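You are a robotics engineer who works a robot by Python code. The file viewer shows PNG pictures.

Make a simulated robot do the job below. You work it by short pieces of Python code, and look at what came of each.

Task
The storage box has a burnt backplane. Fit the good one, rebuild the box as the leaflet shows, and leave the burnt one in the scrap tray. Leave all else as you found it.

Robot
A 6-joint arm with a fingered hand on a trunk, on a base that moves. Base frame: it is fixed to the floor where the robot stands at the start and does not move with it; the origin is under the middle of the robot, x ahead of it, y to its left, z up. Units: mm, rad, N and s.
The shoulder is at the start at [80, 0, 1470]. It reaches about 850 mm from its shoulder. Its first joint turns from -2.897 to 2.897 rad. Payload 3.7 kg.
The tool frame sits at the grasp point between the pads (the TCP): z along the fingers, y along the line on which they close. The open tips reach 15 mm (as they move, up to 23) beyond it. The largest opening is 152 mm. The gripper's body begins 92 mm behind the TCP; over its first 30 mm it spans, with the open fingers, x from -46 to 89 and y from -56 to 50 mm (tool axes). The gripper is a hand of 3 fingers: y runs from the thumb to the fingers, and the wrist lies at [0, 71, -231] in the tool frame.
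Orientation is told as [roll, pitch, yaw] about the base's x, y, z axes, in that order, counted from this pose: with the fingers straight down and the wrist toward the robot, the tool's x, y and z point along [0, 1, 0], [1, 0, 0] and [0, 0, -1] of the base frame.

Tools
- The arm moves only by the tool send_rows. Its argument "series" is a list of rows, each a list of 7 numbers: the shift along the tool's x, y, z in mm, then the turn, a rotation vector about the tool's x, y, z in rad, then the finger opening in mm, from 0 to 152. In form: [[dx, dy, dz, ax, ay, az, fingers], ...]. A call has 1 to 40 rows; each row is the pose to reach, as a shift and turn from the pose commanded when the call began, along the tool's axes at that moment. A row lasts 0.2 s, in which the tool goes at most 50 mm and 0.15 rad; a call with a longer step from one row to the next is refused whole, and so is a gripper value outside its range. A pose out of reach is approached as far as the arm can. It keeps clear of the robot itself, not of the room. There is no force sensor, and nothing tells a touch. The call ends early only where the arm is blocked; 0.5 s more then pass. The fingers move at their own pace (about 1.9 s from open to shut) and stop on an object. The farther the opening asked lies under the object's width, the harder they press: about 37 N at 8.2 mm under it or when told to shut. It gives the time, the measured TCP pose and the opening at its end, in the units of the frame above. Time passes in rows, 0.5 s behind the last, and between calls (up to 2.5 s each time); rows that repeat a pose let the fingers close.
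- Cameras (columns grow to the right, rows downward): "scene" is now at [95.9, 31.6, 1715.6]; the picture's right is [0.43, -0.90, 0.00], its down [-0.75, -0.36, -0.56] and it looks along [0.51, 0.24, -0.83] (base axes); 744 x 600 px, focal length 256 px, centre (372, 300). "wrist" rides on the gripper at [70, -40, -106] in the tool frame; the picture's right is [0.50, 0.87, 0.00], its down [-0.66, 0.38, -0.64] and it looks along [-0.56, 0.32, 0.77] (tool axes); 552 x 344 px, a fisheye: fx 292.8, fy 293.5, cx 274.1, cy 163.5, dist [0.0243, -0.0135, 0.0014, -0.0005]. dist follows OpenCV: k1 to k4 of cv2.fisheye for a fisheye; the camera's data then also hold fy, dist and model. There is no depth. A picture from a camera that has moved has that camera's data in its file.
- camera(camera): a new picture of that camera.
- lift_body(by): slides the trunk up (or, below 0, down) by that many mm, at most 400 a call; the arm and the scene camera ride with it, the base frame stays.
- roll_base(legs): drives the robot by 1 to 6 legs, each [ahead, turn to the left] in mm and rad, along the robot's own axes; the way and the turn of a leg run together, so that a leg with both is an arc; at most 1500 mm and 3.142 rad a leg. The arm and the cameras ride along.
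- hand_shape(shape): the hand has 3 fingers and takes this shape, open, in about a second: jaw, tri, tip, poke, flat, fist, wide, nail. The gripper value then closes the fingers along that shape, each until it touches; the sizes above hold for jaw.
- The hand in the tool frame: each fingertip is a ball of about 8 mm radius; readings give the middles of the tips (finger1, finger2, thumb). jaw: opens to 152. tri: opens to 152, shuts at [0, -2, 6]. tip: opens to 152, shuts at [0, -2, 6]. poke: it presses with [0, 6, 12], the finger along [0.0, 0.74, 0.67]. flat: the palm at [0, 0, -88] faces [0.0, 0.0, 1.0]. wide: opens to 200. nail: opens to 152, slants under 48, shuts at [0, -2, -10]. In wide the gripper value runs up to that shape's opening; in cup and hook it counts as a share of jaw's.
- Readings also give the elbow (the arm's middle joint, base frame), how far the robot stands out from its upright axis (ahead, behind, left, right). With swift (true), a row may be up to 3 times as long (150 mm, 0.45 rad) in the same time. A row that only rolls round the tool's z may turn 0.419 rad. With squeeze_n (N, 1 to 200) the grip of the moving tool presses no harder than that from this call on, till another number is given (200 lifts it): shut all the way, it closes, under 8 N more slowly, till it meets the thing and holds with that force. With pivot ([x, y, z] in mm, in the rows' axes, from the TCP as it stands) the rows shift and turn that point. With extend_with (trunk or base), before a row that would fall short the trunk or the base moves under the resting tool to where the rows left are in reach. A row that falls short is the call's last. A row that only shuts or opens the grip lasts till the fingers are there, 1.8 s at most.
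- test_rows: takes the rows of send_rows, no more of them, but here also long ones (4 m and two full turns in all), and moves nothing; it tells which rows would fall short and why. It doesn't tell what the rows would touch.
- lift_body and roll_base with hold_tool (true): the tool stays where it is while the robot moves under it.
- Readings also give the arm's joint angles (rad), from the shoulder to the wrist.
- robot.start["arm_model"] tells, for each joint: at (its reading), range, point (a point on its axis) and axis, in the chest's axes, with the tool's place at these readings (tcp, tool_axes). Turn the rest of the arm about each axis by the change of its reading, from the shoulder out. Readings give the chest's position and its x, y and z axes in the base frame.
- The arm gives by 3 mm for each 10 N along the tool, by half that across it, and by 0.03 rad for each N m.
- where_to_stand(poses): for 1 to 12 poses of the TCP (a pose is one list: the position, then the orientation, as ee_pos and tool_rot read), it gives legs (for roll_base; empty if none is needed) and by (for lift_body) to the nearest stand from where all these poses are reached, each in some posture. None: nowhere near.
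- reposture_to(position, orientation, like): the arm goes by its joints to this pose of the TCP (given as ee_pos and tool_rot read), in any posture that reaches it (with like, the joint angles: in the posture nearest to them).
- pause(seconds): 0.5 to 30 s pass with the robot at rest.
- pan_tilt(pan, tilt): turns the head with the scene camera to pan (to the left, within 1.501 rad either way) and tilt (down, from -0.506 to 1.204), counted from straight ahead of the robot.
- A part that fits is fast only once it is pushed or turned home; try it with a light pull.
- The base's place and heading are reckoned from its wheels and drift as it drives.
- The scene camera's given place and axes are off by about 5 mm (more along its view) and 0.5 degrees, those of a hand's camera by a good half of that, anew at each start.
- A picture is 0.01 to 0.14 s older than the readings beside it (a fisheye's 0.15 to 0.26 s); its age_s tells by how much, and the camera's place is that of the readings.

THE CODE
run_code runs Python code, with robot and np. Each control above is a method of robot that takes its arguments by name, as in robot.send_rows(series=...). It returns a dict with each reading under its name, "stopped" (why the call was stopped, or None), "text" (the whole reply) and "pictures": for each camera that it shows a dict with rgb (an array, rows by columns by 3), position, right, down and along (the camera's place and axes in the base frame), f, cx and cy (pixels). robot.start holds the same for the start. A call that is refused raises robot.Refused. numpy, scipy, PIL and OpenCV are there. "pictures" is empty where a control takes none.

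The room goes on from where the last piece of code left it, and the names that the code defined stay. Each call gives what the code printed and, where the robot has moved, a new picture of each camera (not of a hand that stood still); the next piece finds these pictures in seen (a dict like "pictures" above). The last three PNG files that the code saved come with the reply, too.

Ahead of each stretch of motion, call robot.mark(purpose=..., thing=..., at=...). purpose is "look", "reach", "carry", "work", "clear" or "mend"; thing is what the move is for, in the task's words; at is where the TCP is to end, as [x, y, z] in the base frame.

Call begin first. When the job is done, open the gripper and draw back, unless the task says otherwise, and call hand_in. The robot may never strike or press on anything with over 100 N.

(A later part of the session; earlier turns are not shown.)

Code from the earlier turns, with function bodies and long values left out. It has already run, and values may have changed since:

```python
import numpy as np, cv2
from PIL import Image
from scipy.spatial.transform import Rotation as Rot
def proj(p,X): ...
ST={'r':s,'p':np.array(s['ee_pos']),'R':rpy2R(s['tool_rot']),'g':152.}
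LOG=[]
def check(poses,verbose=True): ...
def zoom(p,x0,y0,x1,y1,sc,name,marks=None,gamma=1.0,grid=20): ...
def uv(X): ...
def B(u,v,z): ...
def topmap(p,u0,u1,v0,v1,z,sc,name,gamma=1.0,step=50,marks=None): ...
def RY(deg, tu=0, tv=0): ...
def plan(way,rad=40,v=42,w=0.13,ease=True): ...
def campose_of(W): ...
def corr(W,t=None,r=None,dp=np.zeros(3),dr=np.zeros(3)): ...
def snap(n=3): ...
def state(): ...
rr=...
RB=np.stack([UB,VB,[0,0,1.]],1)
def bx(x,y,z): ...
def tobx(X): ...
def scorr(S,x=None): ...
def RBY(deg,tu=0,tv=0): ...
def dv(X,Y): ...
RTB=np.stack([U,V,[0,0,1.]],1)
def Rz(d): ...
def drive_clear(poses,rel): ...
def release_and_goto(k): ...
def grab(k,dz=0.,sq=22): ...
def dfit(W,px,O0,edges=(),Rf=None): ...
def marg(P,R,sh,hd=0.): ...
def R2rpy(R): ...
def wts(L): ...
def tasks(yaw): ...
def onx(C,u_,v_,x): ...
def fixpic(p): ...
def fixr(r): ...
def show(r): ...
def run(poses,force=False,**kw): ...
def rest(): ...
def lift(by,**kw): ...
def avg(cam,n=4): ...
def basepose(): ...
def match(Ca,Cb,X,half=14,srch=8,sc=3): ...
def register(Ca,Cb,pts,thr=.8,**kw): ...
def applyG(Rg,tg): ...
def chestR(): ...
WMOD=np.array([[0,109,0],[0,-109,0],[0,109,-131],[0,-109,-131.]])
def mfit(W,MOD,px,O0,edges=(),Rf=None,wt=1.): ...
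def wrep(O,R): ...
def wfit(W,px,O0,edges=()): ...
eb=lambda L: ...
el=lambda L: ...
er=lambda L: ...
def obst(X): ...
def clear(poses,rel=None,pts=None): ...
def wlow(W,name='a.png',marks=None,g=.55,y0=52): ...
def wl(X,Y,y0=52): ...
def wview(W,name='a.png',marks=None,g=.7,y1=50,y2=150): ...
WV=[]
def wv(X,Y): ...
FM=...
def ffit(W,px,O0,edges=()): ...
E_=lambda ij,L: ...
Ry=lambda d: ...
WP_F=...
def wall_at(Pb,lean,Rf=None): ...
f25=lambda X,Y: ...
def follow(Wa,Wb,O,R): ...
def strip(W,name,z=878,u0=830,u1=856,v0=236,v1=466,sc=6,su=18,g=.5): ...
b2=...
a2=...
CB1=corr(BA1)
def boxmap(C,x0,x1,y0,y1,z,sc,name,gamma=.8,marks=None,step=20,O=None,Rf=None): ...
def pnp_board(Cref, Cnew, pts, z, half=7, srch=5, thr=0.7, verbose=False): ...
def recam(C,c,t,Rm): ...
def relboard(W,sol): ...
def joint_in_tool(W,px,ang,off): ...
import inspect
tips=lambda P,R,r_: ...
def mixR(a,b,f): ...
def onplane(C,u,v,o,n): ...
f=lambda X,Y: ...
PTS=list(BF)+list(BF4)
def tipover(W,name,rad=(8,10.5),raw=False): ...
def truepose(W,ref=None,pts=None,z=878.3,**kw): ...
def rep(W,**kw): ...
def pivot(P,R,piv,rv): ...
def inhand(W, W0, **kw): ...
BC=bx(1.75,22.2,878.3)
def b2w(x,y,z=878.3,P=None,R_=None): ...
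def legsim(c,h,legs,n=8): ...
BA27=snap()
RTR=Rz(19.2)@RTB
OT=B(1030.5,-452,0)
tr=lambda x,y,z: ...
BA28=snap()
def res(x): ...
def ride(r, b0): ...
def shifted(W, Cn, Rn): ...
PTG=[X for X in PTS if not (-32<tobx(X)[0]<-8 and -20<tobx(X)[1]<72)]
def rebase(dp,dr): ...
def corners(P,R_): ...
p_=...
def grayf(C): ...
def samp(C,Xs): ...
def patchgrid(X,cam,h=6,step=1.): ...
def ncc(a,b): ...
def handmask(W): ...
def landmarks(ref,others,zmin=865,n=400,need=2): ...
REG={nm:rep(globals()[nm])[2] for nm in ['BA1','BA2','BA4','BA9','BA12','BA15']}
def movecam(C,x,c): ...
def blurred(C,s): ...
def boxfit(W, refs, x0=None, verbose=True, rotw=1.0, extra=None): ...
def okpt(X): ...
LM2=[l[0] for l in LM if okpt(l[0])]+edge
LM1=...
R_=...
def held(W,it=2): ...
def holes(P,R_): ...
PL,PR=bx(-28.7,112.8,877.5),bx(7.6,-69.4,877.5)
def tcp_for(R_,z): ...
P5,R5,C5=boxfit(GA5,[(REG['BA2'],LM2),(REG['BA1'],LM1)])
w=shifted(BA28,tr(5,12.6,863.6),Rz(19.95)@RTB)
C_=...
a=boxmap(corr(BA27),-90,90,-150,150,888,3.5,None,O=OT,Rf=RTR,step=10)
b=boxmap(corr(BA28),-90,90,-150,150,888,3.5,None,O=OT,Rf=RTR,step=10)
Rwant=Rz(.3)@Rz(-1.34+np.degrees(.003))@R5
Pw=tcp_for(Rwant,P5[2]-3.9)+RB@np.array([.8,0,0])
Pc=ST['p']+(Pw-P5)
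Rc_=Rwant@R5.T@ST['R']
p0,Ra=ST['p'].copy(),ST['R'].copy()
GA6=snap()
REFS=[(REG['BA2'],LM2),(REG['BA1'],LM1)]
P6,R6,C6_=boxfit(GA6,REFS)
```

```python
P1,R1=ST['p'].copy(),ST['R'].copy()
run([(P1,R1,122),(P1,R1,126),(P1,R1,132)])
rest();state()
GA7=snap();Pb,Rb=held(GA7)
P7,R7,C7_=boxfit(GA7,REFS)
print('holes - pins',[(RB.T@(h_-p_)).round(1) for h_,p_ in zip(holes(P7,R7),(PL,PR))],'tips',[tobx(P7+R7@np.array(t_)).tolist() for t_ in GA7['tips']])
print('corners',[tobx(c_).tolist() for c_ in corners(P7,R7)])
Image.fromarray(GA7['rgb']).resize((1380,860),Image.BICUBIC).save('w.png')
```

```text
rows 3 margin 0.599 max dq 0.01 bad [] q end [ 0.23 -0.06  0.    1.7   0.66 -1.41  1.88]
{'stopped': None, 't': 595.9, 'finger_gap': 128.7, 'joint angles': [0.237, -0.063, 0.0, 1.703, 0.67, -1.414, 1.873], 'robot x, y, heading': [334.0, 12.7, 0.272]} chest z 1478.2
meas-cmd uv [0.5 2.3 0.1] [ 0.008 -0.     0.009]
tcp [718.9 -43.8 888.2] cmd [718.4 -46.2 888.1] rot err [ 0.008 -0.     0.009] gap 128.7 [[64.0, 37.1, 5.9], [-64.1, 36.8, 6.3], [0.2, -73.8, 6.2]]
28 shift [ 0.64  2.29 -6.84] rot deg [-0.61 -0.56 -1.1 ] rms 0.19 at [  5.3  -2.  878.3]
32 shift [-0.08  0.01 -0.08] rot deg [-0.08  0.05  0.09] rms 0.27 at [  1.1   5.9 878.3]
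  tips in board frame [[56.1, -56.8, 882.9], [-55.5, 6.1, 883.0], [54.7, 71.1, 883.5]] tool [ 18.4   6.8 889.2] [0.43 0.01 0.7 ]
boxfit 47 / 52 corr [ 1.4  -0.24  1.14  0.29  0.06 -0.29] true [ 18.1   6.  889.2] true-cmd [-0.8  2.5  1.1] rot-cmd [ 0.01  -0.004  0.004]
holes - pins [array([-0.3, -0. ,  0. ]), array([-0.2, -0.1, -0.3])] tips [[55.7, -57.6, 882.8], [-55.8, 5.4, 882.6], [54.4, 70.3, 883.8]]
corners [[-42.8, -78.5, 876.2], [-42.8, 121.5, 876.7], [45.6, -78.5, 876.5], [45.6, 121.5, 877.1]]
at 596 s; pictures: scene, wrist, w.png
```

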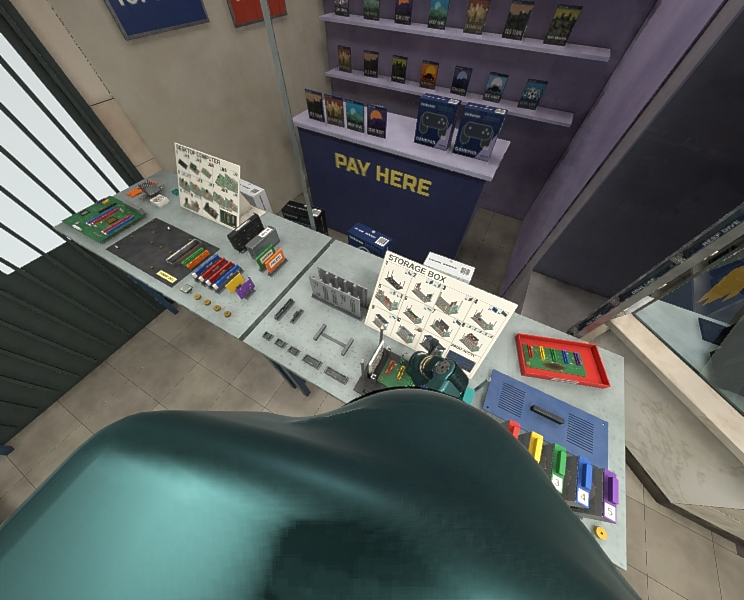

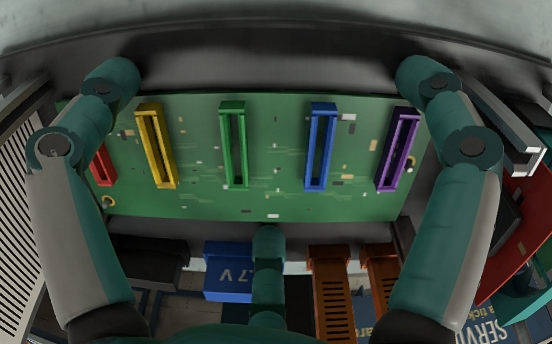

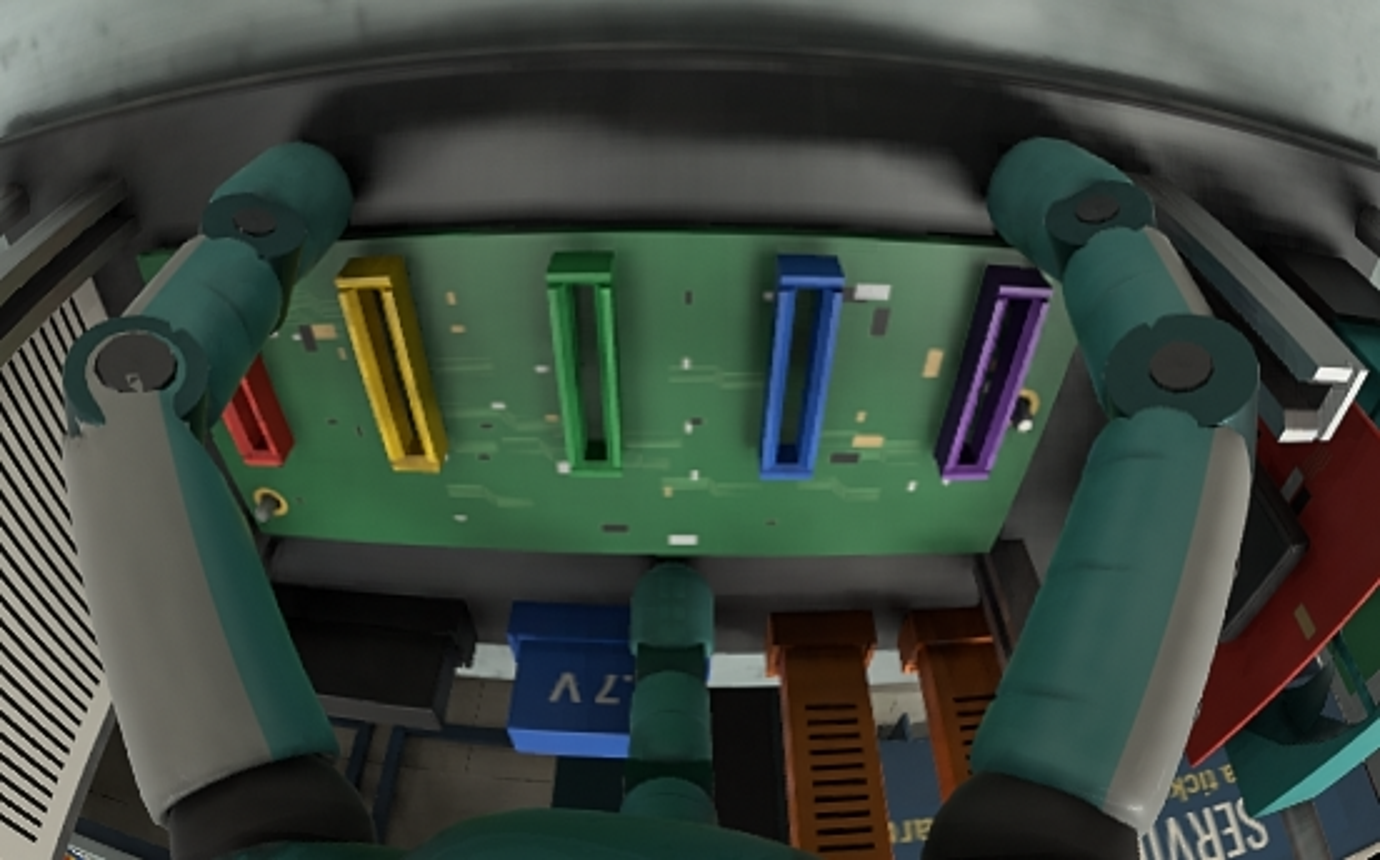

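```python
rebase(RB@np.array([-.5,2.2,.8]),RB@np.array([.007,-.003,.004]))
p0,Ra=ST['p'].copy(),ST['R'].copy();Rw=RBY(240);PP=bx(1,21.6,889.5)
rows=[(894,0,132),(902,.05,132),(906,.2,116),(907,.45,100),(907,.7,84),(907,.9,68),(907,1,52),(906,1,36),(904,1,33),(901,1,33),(897,1,33),(893,1,33),(890,1,33),(889.5,1,33)]
poses=[(np.r_[(p0+(PP-p0)*f_)[:2],z],mixR(Ra,Rw,f_),g) for z,f_,g in rows]
robot.mark(purpose='work',thing='good backplane',at=[float(x) for x in PP])
run(poses,squeeze_n=14)
state()
GA8=snap();P_,R_,_=rep(GA8,pts=PTG)
Image.fromarray(GA8['rgb']).resize((1380,860),Image.BICUBIC).save('w.png')
SC12=avg('scene');Cs=scorr(SC12)
Image.fromarray(np.vstack([topmap(Cs,800,950,200,500,z_,4,None,step=20) for z_ in (987,865)])).save('a.png')
```

```text
rows 14 margin 0.554 max dq 0.03 bad [] q end [ 0.18 -0.12  0.    1.77  0.65 -1.37  1.94]
{'stopped': None, 't': 599.7, 'finger_gap': 32.0, 'joint angles': [0.178, -0.12, 0.0, 1.782, 0.644, -1.382, 1.946], 'robot x, y, heading': [334.0, 12.7, 0.272]} chest z 1478.2
meas-cmd uv [0.8 0.8 5.2] [ 0.001 -0.004 -0.004]
tcp [701.5 -27.2 894.7] cmd [700.7 -28.  889.5] rot err [ 0.001 -0.004 -0.004] gap 32.0 [[19.4, 11.6, 5.2], [-19.9, 12.6, 4.9], [0.0, -21.7, 4.8]]
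10 shift [-0.6  -1.67  0.36] rot deg [ 0.64 -0.13 -0.2 ] rms 0.12 at [ 15.    7.1 878.3]
cmd [  1.   21.6 889.5] true-cmd [0.4 2.1 4.4] meas-cmd [0.8 0.8 5.2] rot [-0.012 -0.003  0.001]
     tips [[12.4, 3.9, 889.0], [-22.1, 22.6, 889.0], [12.2, 42.4, 888.9]]
at 600 s; pictures: scene, wrist, w.png, a.png
```

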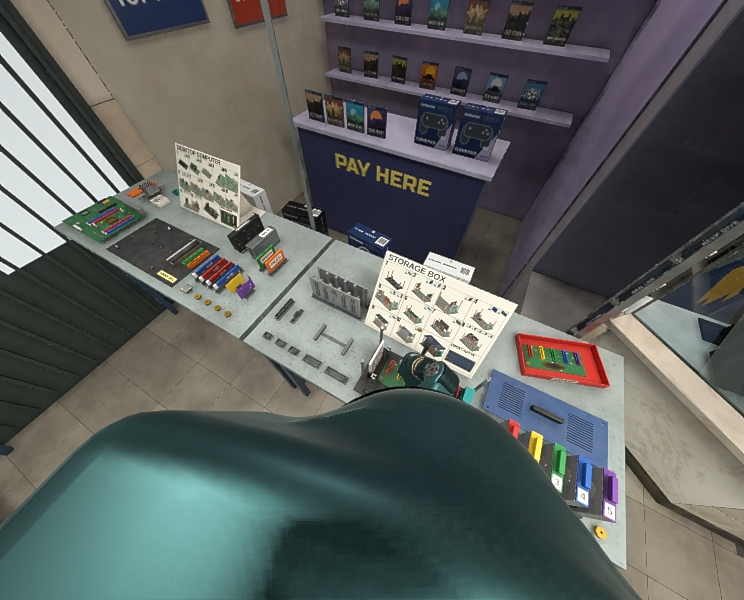

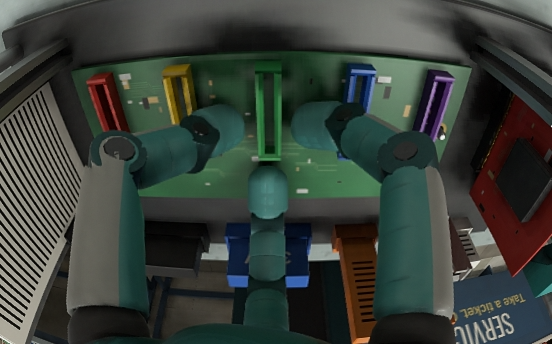

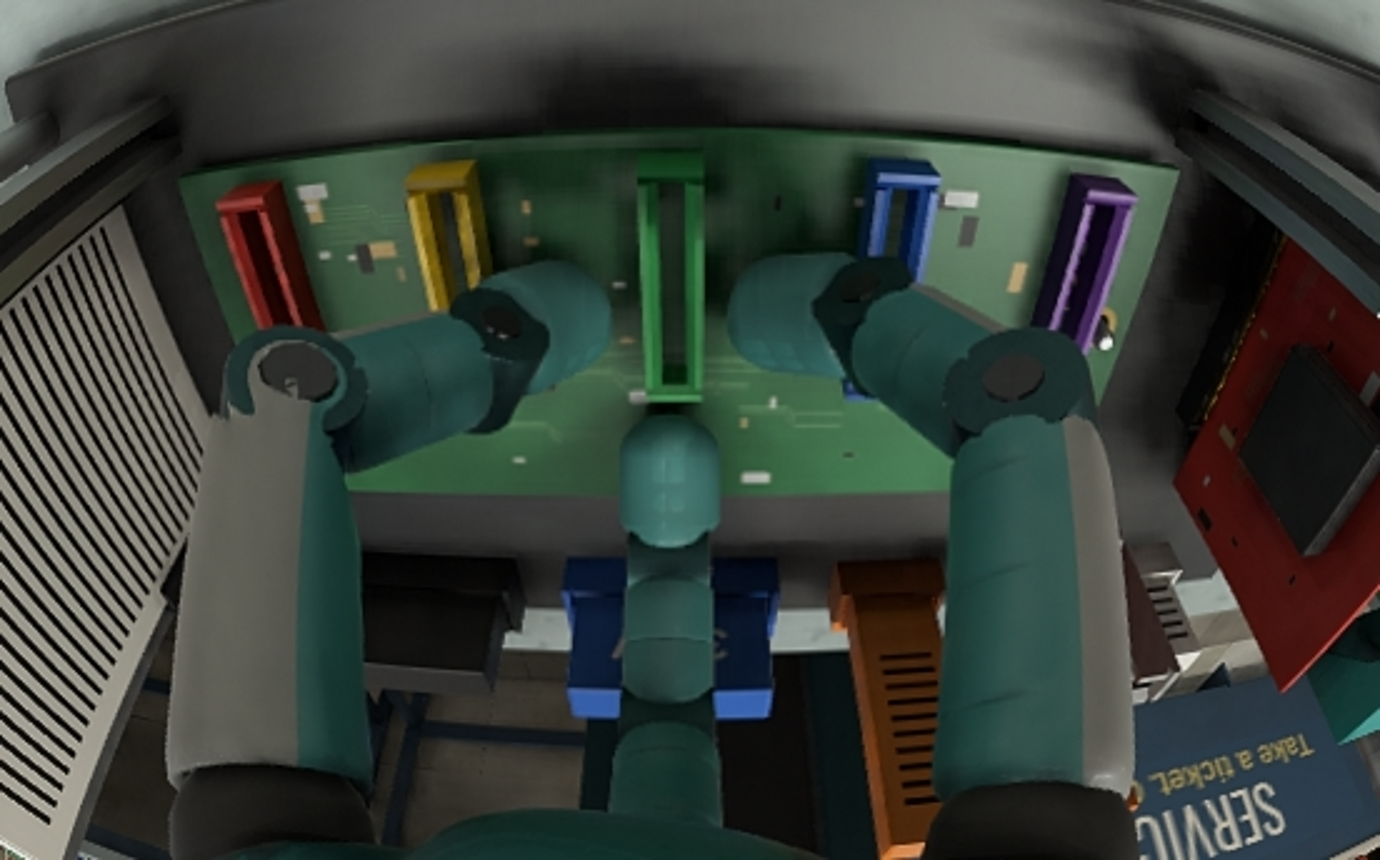

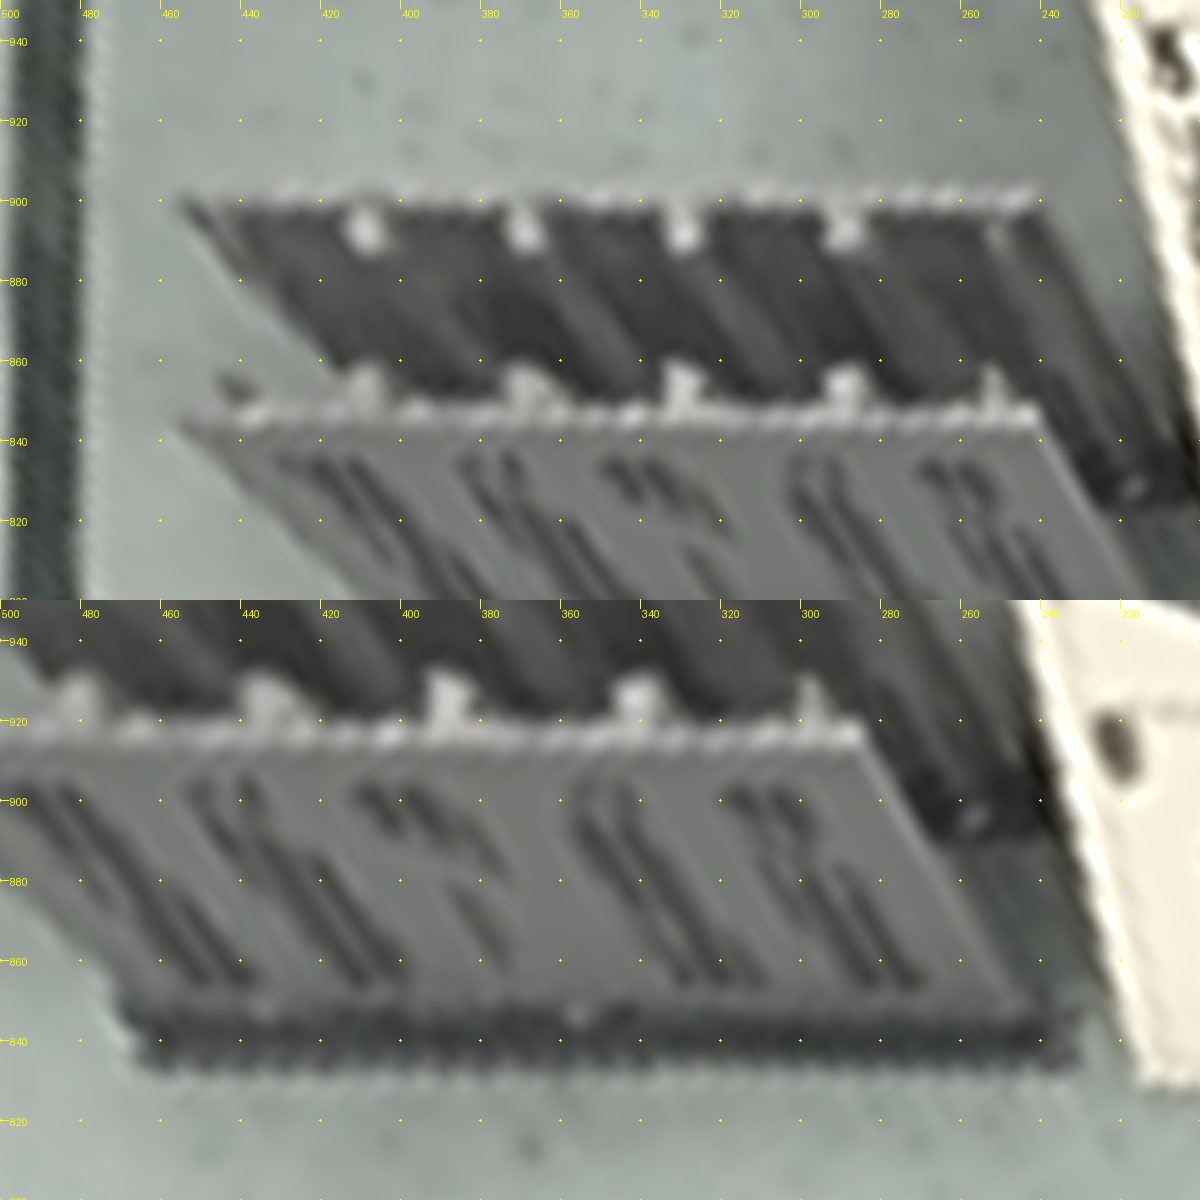

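```python
PF=B(858,349,1010);Rw=RY(240)
way=[(bx(6,22,960),RBY(240),34),(bx(30,40,1072),RY(238),34),(B(830,290,1072),Rw,34),(B(858,349,1040),Rw,34),(PF,Rw,34)]
poses=plan(way,rad=[40,45,50,20],v=46);print([uv(p_[0]).tolist() for p_ in poses])
robot.mark(purpose='reach',thing='front side wall',at=[float(x) for x in B(858,349,978)])
run(poses)
rest();state()
WF1=snap()
Image.fromarray(WF1['rgb']).resize((1380,860),Image.BICUBIC).save('w.png')
topmap(corr(WF1),810,920,220,480,987,5,'a.png',step=10,gamma=.7);
```

```text
[[701.8, -28.0, 905.0], [704.4, -27.5, 938.2], [710.7, -23.8, 982.1], [719.7, -17.3, 1025.1], [731.8, 0.9, 1062.5], [746.6, 40.8, 1072.0], [760.7, 82.9, 1072.0], [774.8, 125.1, 1072.0], [788.9, 167.2, 1072.0], [803.0, 209.4, 1072.0], [817.2, 251.5, 1071.8], [832.4, 292.8, 1066.3], [849.2, 330.4, 1050.1], [857.8, 348.6, 1025.5], [858.0, 349.0, 1010.0]]
rows 15 margin 0.162 max dq 0.29 bad [] q end [-0.64  0.84  0.    0.73  0.28 -0.92  2.69]
{'stopped': None, 't': 603.2, 'finger_gap': 33.7, 'joint angles': [-0.642, 0.853, 0.0, 0.693, 0.274, -0.901, 2.697], 'robot x, y, heading': [334.0, 12.7, 0.272]} chest z 1477.5
meas-cmd uv [ 2.2  1.1 -1.7] [-0.007 -0.005 -0.004]
tcp [ 860.6  349.9 1007.9] cmd [ 858.  349. 1010.] rot err [-0.006 -0.005 -0.004] gap 33.7 [[22.9, 12.9, 6.4], [-21.5, 13.2, 6.1], [0.6, -25.1, 6.3]]
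at 604 s; pictures: scene, wrist, w.png, a.png
```

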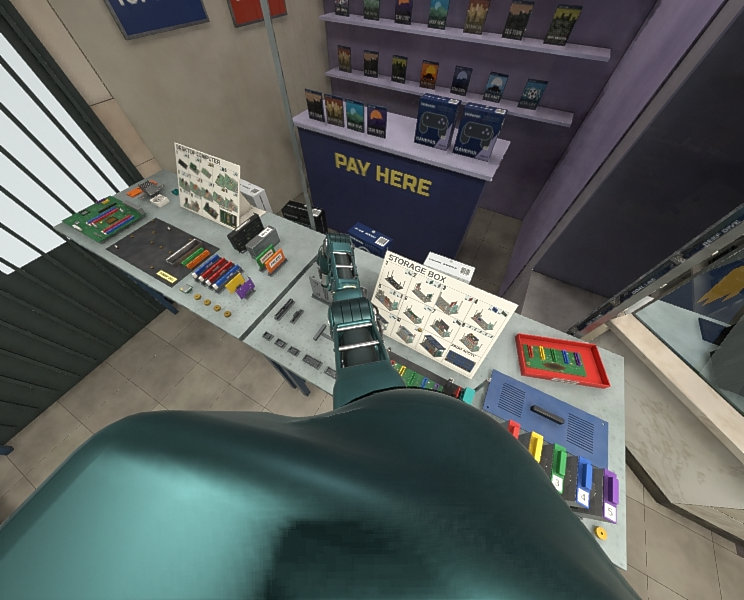

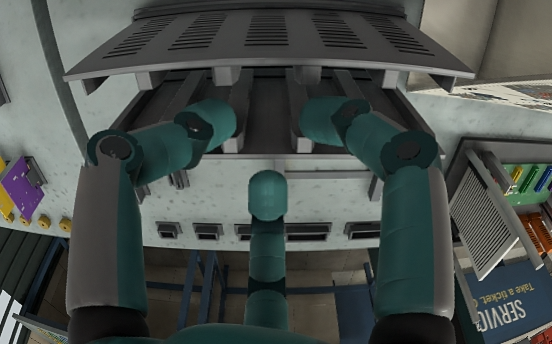

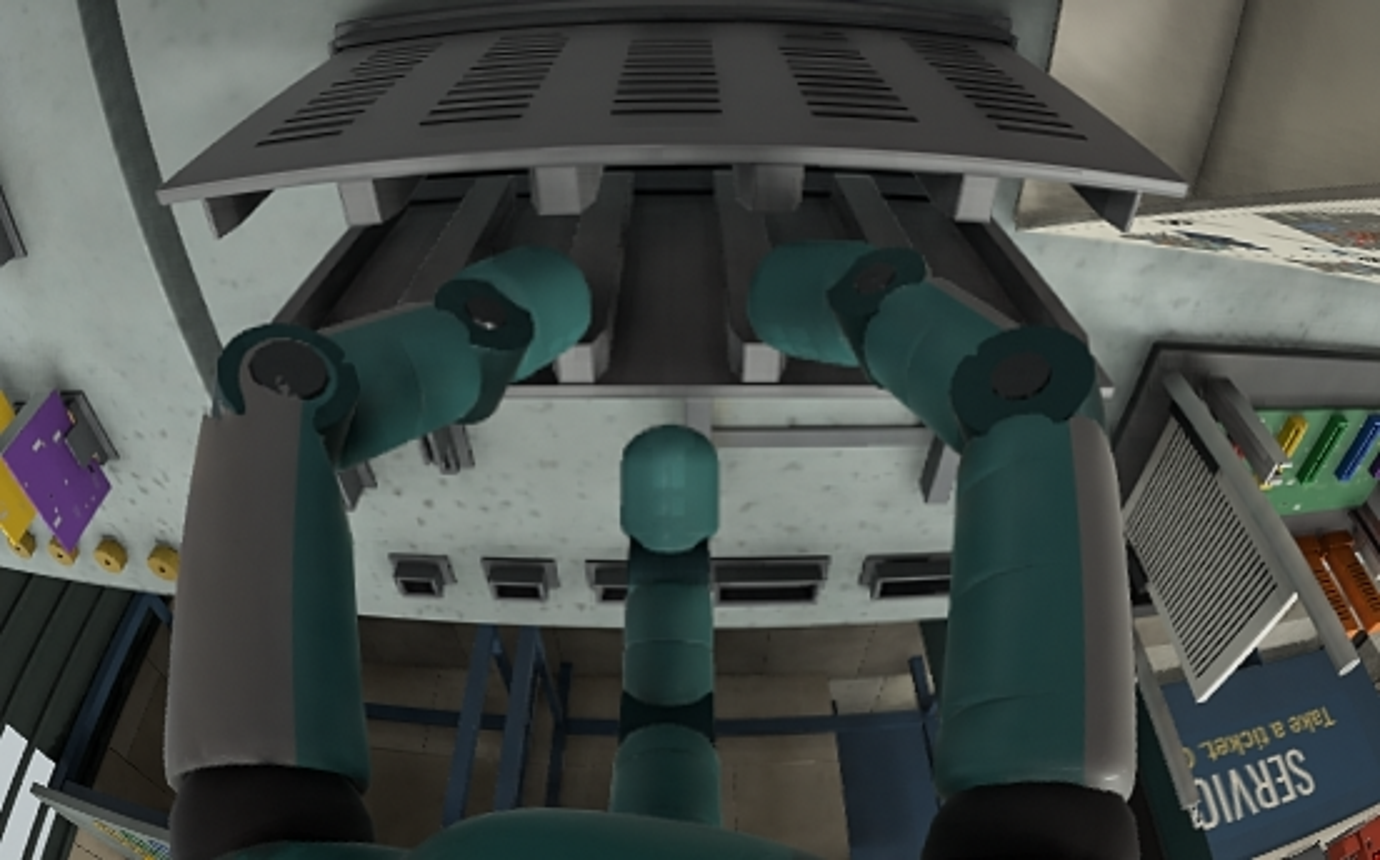

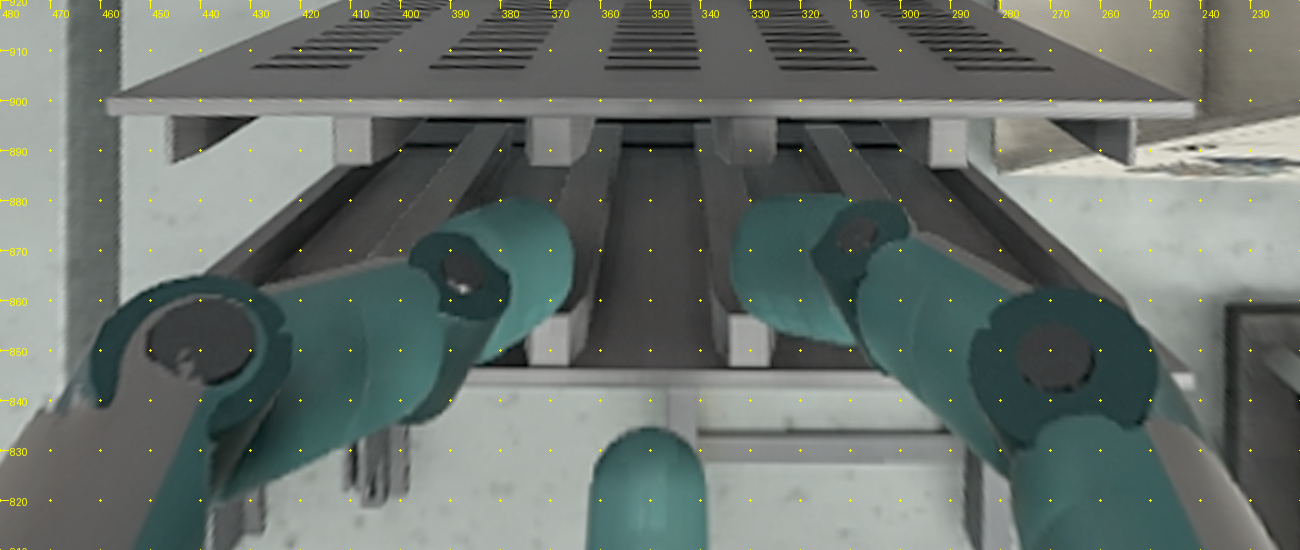

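```python
pc,Rc=campose_of(WF1);print(uv(pc),uv(ST['p']))
off=(pc+np.array(ST['r']['ee_pos']))/2-ST['p'];print(uv(off))
tgt=B(855,350.3,978)+((pc+np.array(ST['r']['ee_pos']))/2-pc);PG=tgt-off*np.array([1,1,.6]);RG=Rot.from_rotvec([.004,.003,.003]).as_matrix()@RY(240)
print(uv(PG));p0,Ra=ST['p'].copy(),ST['R'].copy()
poses=[(np.r_[(p0+(PG-p0)*f_)[:2],PG[2]+z],mixR(Ra,RG,f_),34) for z,f_ in zip([27,20,11,4,0],[.6,1,1,1,1])]
run(poses)
rest();state()
WF2=snap();print(uv(campose_of(WF2)[0]))
topmap(corr(WF2),810,920,220,480,986.4,5,'a.png',step=10,gamma=.7);
```

```text
[ 859.7  349.8 1007. ] [ 858.  349. 1010.]
[ 2.2  0.8 -2.6]
[853.3 349.5 980. ]
rows 5 margin 0.304 max dq 0.06 bad [] q end [-0.64  0.85  0.    0.59  0.32 -0.8   2.65]
{'stopped': None, 't': 604.9, 'finger_gap': 33.7, 'joint angles': [-0.644, 0.869, 0.0, 0.539, 0.326, -0.768, 2.63], 'robot x, y, heading': [334.0, 12.7, 0.272]} chest z 1477.5
meas-cmd uv [ 0.5 -0.1 -3.5] [-0.003 -0.     0.003]
tcp [854.  349.6 976.7] cmd [853.3 349.5 980. ] rot err [-0.003 -0.     0.003] gap 33.7 [[22.9, 12.9, 6.4], [-21.5, 13.2, 6.1], [0.6, -25.1, 6.3]]
[853.4 350.6 977.1]
at 605 s; pictures: scene, wrist, a.png
```

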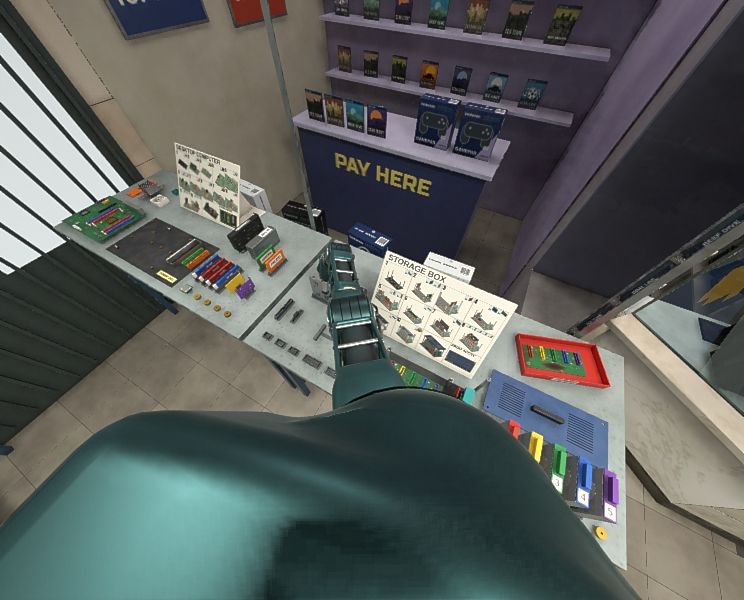

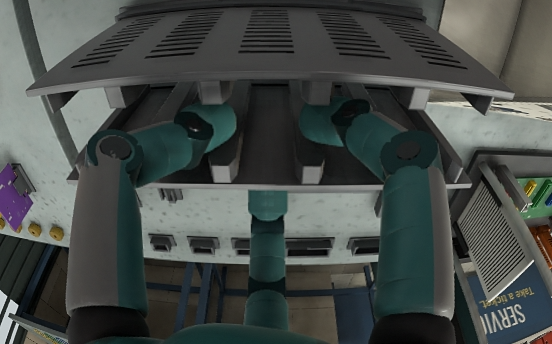

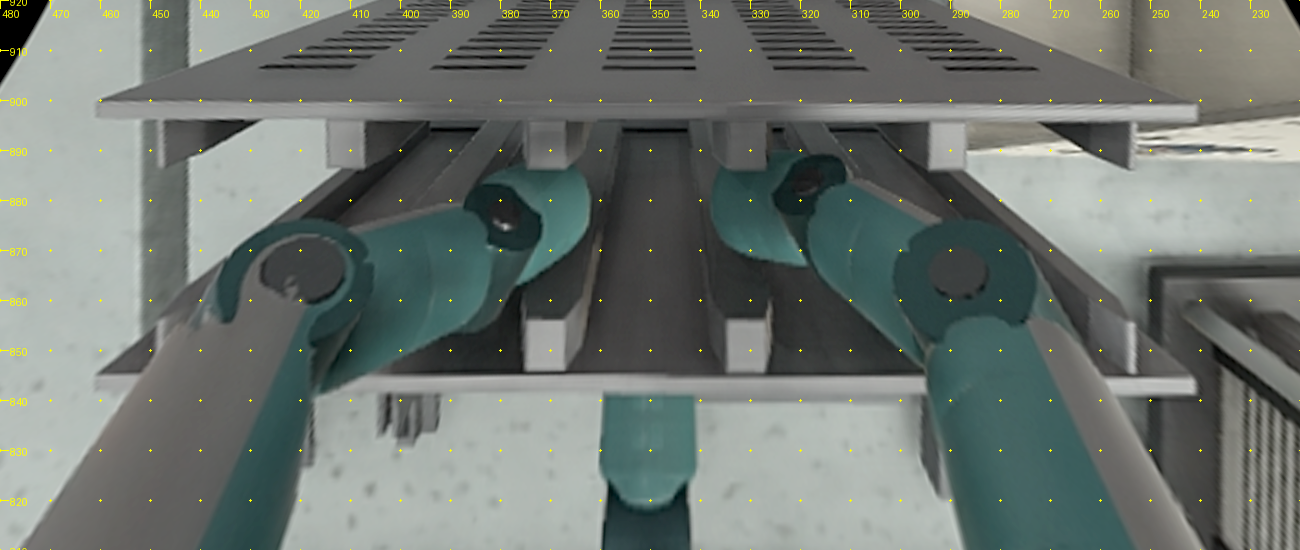

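```python
P1,R1=ST['p']+B(0.2,.3,0),ST['R'].copy()
run([(P1,R1,18)]*3,squeeze_n=14);state()
robot.mark(purpose='carry',thing='front side wall',at=[float(x) for x in bx(-42,21,984)])
run([(P1+[0,0,z],R1,18) for z in (3,9,17,25,30)])
rest();state()
WF3=snap();print(uv(campose_of(WF3)[0]))
Image.fromarray(WF3['rgb']).resize((1380,860),Image.BICUBIC).save('w.png')
print(FM,WMOD);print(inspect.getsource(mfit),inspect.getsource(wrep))
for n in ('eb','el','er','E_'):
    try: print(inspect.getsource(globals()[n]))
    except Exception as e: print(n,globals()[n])
```

```text
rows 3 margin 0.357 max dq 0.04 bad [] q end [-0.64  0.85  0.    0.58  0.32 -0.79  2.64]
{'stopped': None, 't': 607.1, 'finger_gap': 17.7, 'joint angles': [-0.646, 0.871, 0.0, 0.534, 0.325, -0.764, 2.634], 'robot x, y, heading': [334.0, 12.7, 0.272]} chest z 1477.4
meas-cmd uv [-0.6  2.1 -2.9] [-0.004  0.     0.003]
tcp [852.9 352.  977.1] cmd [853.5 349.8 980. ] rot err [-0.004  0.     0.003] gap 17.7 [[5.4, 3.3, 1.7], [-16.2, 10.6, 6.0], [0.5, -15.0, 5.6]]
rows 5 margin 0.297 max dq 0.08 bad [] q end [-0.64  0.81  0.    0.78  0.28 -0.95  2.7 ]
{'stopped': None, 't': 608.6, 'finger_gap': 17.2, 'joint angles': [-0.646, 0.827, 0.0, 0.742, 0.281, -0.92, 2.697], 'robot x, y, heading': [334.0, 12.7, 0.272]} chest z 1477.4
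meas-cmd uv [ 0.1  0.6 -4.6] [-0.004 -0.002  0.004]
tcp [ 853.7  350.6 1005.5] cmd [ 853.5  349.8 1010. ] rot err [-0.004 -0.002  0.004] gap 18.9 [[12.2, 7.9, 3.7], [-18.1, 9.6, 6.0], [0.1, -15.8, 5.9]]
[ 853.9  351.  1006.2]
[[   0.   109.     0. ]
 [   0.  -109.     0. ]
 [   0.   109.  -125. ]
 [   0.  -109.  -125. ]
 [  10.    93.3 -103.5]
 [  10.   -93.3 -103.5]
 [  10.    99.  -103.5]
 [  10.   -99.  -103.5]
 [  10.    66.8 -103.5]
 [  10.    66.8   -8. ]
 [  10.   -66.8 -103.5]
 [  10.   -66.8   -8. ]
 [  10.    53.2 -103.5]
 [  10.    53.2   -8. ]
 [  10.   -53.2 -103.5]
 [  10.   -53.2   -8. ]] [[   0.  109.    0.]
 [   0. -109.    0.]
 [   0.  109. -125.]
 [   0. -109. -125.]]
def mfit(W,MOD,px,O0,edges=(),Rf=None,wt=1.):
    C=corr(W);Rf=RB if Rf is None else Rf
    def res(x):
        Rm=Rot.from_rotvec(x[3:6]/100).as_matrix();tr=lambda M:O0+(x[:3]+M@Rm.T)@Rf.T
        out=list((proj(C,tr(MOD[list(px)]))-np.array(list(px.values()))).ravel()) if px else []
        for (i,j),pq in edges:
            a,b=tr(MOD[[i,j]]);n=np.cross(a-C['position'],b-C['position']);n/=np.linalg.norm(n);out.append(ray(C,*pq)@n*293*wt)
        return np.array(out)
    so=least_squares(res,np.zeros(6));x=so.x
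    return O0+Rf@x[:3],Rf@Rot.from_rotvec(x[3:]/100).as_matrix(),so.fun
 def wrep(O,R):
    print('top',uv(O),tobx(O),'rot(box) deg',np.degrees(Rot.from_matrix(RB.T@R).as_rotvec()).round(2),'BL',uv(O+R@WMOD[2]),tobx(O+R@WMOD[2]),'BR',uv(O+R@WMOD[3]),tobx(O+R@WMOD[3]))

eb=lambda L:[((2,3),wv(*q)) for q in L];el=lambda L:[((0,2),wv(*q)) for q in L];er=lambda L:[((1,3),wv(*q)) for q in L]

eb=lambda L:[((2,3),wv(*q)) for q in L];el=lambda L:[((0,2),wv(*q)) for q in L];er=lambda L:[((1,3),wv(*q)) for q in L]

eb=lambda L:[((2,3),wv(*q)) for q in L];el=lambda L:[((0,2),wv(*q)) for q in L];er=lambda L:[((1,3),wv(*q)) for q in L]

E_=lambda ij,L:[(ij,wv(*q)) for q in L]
at 609 s; pictures: scene, wrist, w.png
```

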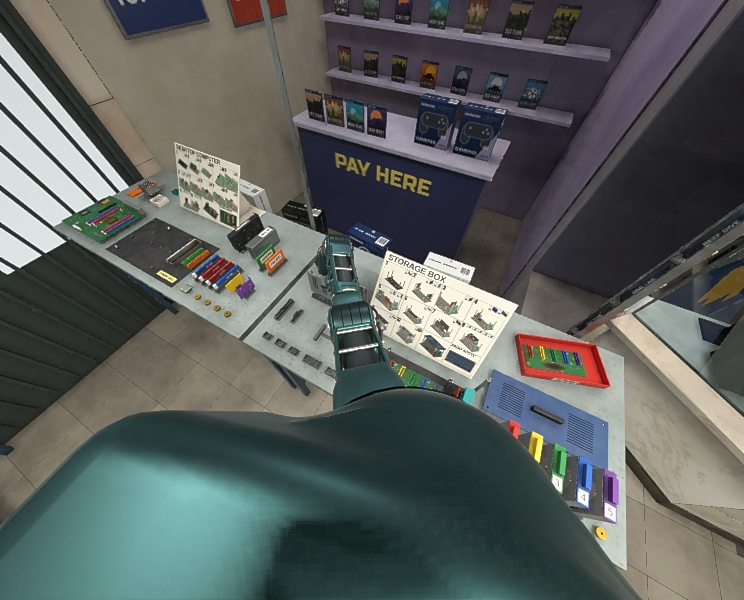

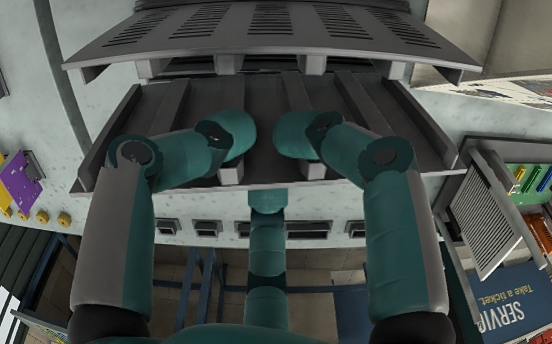

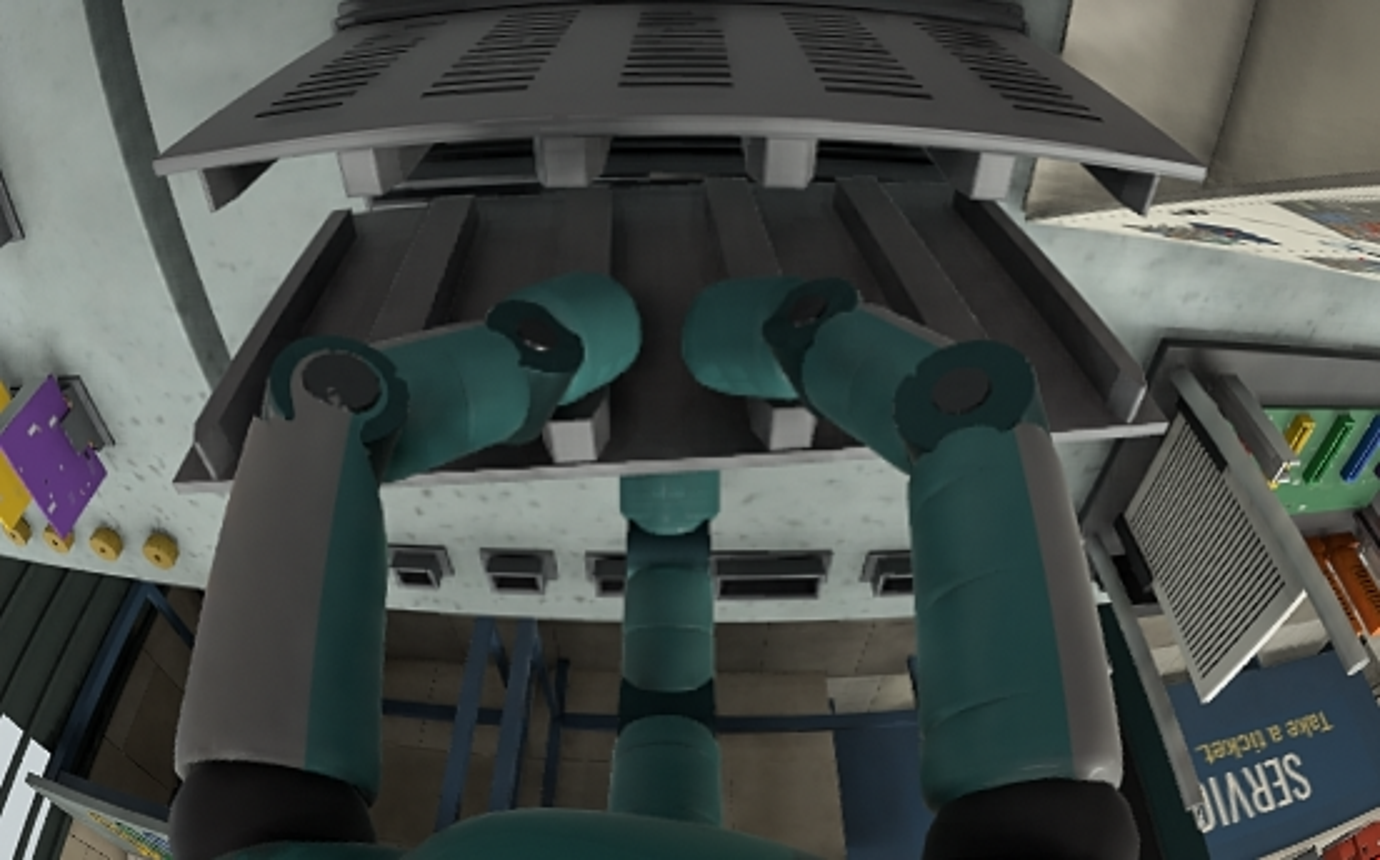

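```python
def quad(W,org,name='a.png',marks=None,g=.6,w=64,h=50,sc=11):
    ims=[];WV[:]=org
    for (x0,y0) in WV:
        zoom(W,x0,y0,x0+w,y0+h,sc,name,gamma=g,grid=10,marks=marks);ims.append(np.array(Image.open(name)))
    Image.fromarray(np.vstack([np.hstack(ims[:2]),np.hstack(ims[2:])])).save(name)
quad(WF3,[(128,65),(330,60),(55,160),(420,135)])
```

```text
at 609 s; pictures: a.png
```

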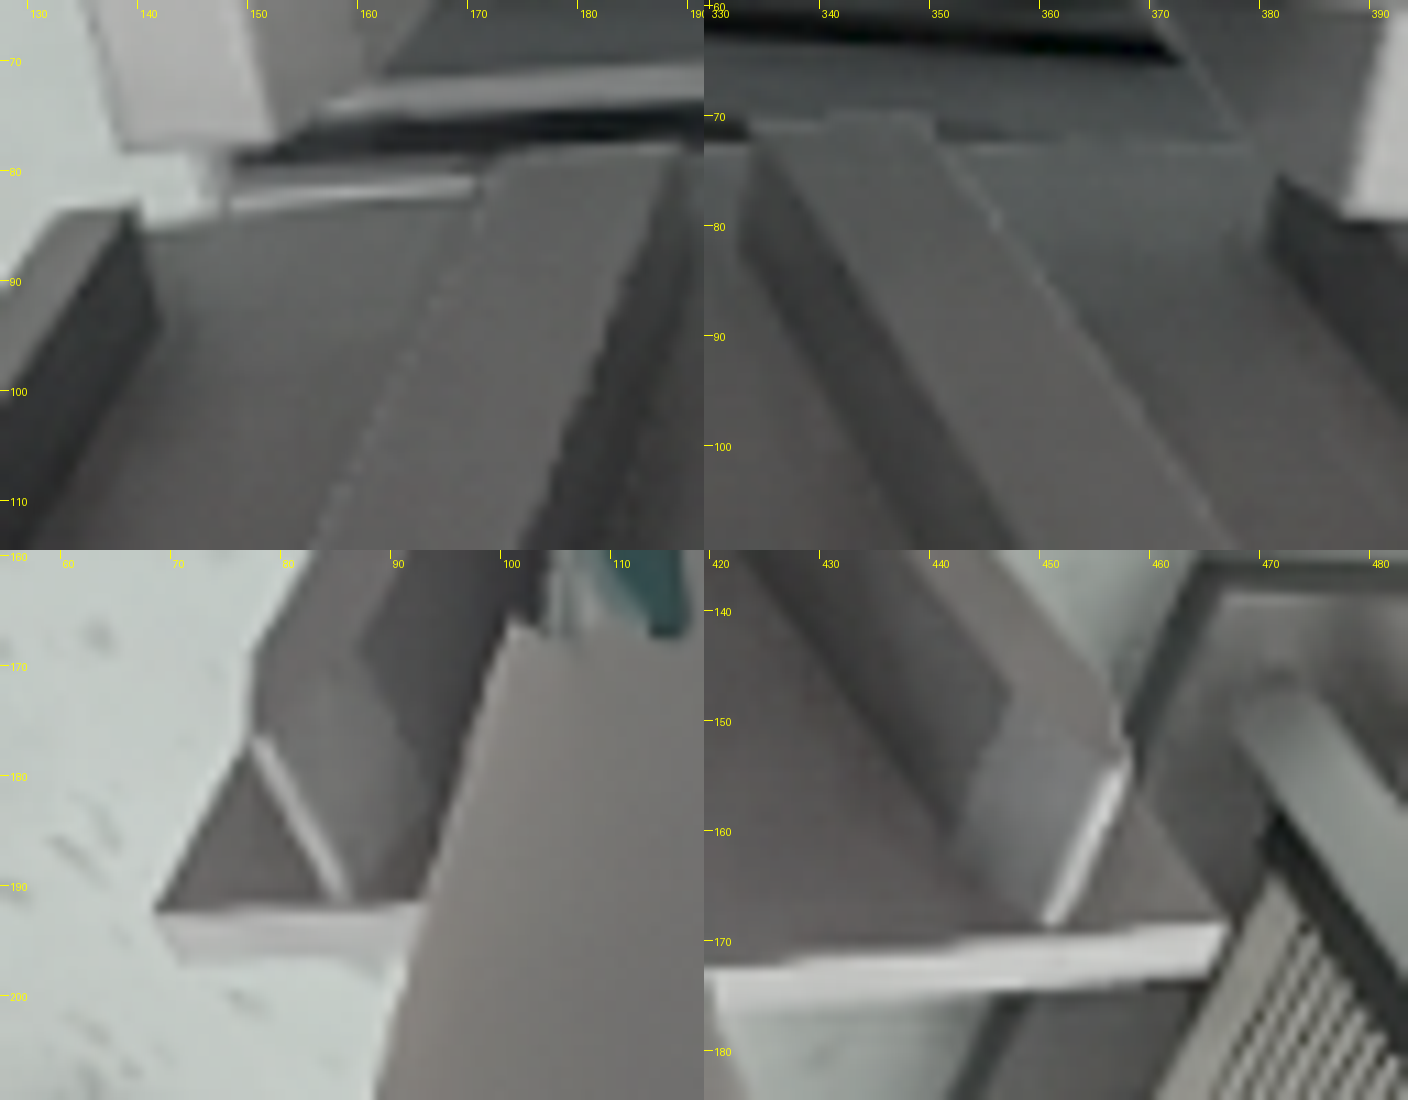

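```python
px={0:wv(152,910),1:wv(1229,921),4:wv(136,204),6:wv(58,213),5:wv(1279,172),12:wv(684,144),14:wv(748,122),10:wv(928,112)}
ed=eb([(150,231),(300,215),(440,201),(1000,150),(1200,152)])+E_((8,9),[(400,370),(330,520)])+E_((12,13),[(600,370),(530,520)])+E_((14,15),[(900,370),(1000,510)])+E_((10,11),[(1100,375),(1200,505)])
OF,RF=ffit(WF3,px,B(845,351,1015),ed)
pc,Rc=campose_of(WF3);RELF=(Rc.T@(OF-pc),Rc.T@RF);print((OF-pc).round(1),np.degrees(Rot.from_matrix(RB.T@RBY(240)@RELF[1]).as_rotvec()).round(2),(RB.T@RBY(240)@RELF[0]).round(1))
print(WP_F.shape)
```

```text
top [ 844.9  347.6 1013.7] [ 143.5  397.9 1013.7] rot(box) deg [ 4.82 -0.17  0.92] BL [843.9 466.7 898.3] [142.  517.  898.3] BR [846.4 249.5 880. ] [145.5 299.8 880. ]
res 0.91 [-0.9 -0.   0.  -0.4  0.   0.7  0.4  0.8 -0.1 -2.6  0.5  0.7 -0.4  1.1  0.4  2.1  0.8  1.   1.1  0.2 -0.  -0.4 -0.6  0.3  1.4 -0.4 -1.4  0.9  0.5]
[-8.1 -5.3  7.5] [ 4.82 -0.2   0.4 ] [-9.1 -3.3  7.5]
(1081, 3)
at 609 s; pictures: none, as the robot has not moved
```

```python
def wtool(O,Rw_,rel): R_=Rw_@rel[1].T;return O-R_@rel[0],R_
RWl=wtool(np.zeros(3),RB,RELF)[1]
Ptop,_=wtool(bx(-51,21.5,1071),RB,RELF)
way=[(B(835,345,1045),mixR(ST['R'],RWl,.6),18),(B(806,280,1072),RWl,18),(B(803,-28,1072),RWl,18),(Ptop+[0,0,4],RWl,18),(Ptop,RWl,18)]
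poses=plan(way,rad=[25,35,25,5],v=42)
print(tobx(Ptop),[uv(p_[0]).tolist() for p_ in poses]); check(poses); clear(poses,RELF,WP_F)
```

```text
[ -41.9   24.1 1063.2] [[847.1, 348.2, 1022.1], [833.1, 337.4, 1045.0], [817.5, 305.6, 1061.3], [807.5, 268.9, 1070.5], [805.5, 229.9, 1072.0], [805.1, 190.7, 1072.0], [804.7, 151.4, 1072.0], [804.4, 112.2, 1072.0], [804.0, 73.0, 1072.0], [803.6, 33.8, 1072.0], [803.1, -5.5, 1072.0], [776.8, -27.5, 1071.1], [737.6, -26.8, 1069.8], [698.4, -26.1, 1068.5], [669.0, -25.5, 1067.6], [657.7, -25.3, 1063.2]]
rows 16 margin 0.039 max dq 0.24 bad [] q end [ 0.1  -0.08  0.    2.46  0.57 -1.95  2.38]
{'hand post': 24.9, 'part post': 26.5, 'part filter': 7.7, 'part fan': 21.4, 'part slotposts': 20.0, 'part leaf': 25.5}
at 609 s; pictures: none, as the robot has not moved
```

```python
robot.mark(purpose='carry',thing='front side wall',at=[float(x) for x in Ptop-[0,0,76]])
run(poses)
rest();state()
WF4=snap()
Image.fromarray(WF4['rgb']).resize((1380,860),Image.BICUBIC).save('w.png')
pc,Rc=campose_of(WF4);Of,Rf_=pc+Rc@RELF[0],Rc@RELF[1];wrep(Of,Rf_)
quad(WF4,[(125,55),(350,55),(55,155),(420,135)],marks=proj(corr(WF4),Of+FM@Rf_.T))
```

```text
rows 16 margin 0.039 max dq 0.24 bad [] q end [ 0.1  -0.08  0.    2.46  0.57 -1.95  2.38]
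{'stopped': None, 't': 612.8, 'finger_gap': 17.3, 'joint angles': [0.091, -0.086, 0.0, 2.452, 0.559, -1.948, 2.381], 'robot x, y, heading': [334.0, 12.7, 0.272]} chest z 1477.4
meas-cmd uv [ 0.3  1.5 -2.2] [-0.006  0.002 -0.   ]
tcp [ 657.5  -23.8 1061.1] cmd [ 657.7  -25.3 1063.2] rot err [-0.006  0.003 -0.   ] gap 17.3 [[15.5, 8.3, 5.7], [-15.4, 8.3, 6.2], [-0.2, -17.4, 5.9]]
top [ 647.7  -26.7 1069.5] [ -51.9   22.7 1069.5] rot(box) deg [-0.32  0.21  0.05] BL [647.7  81.6 943.9] [-52.5 131.  943.9] BR [ 646.9 -136.4  945.1] [-52.3 -87.  945.1]
at 613 s; pictures: scene, wrist, w.png, a.png
```

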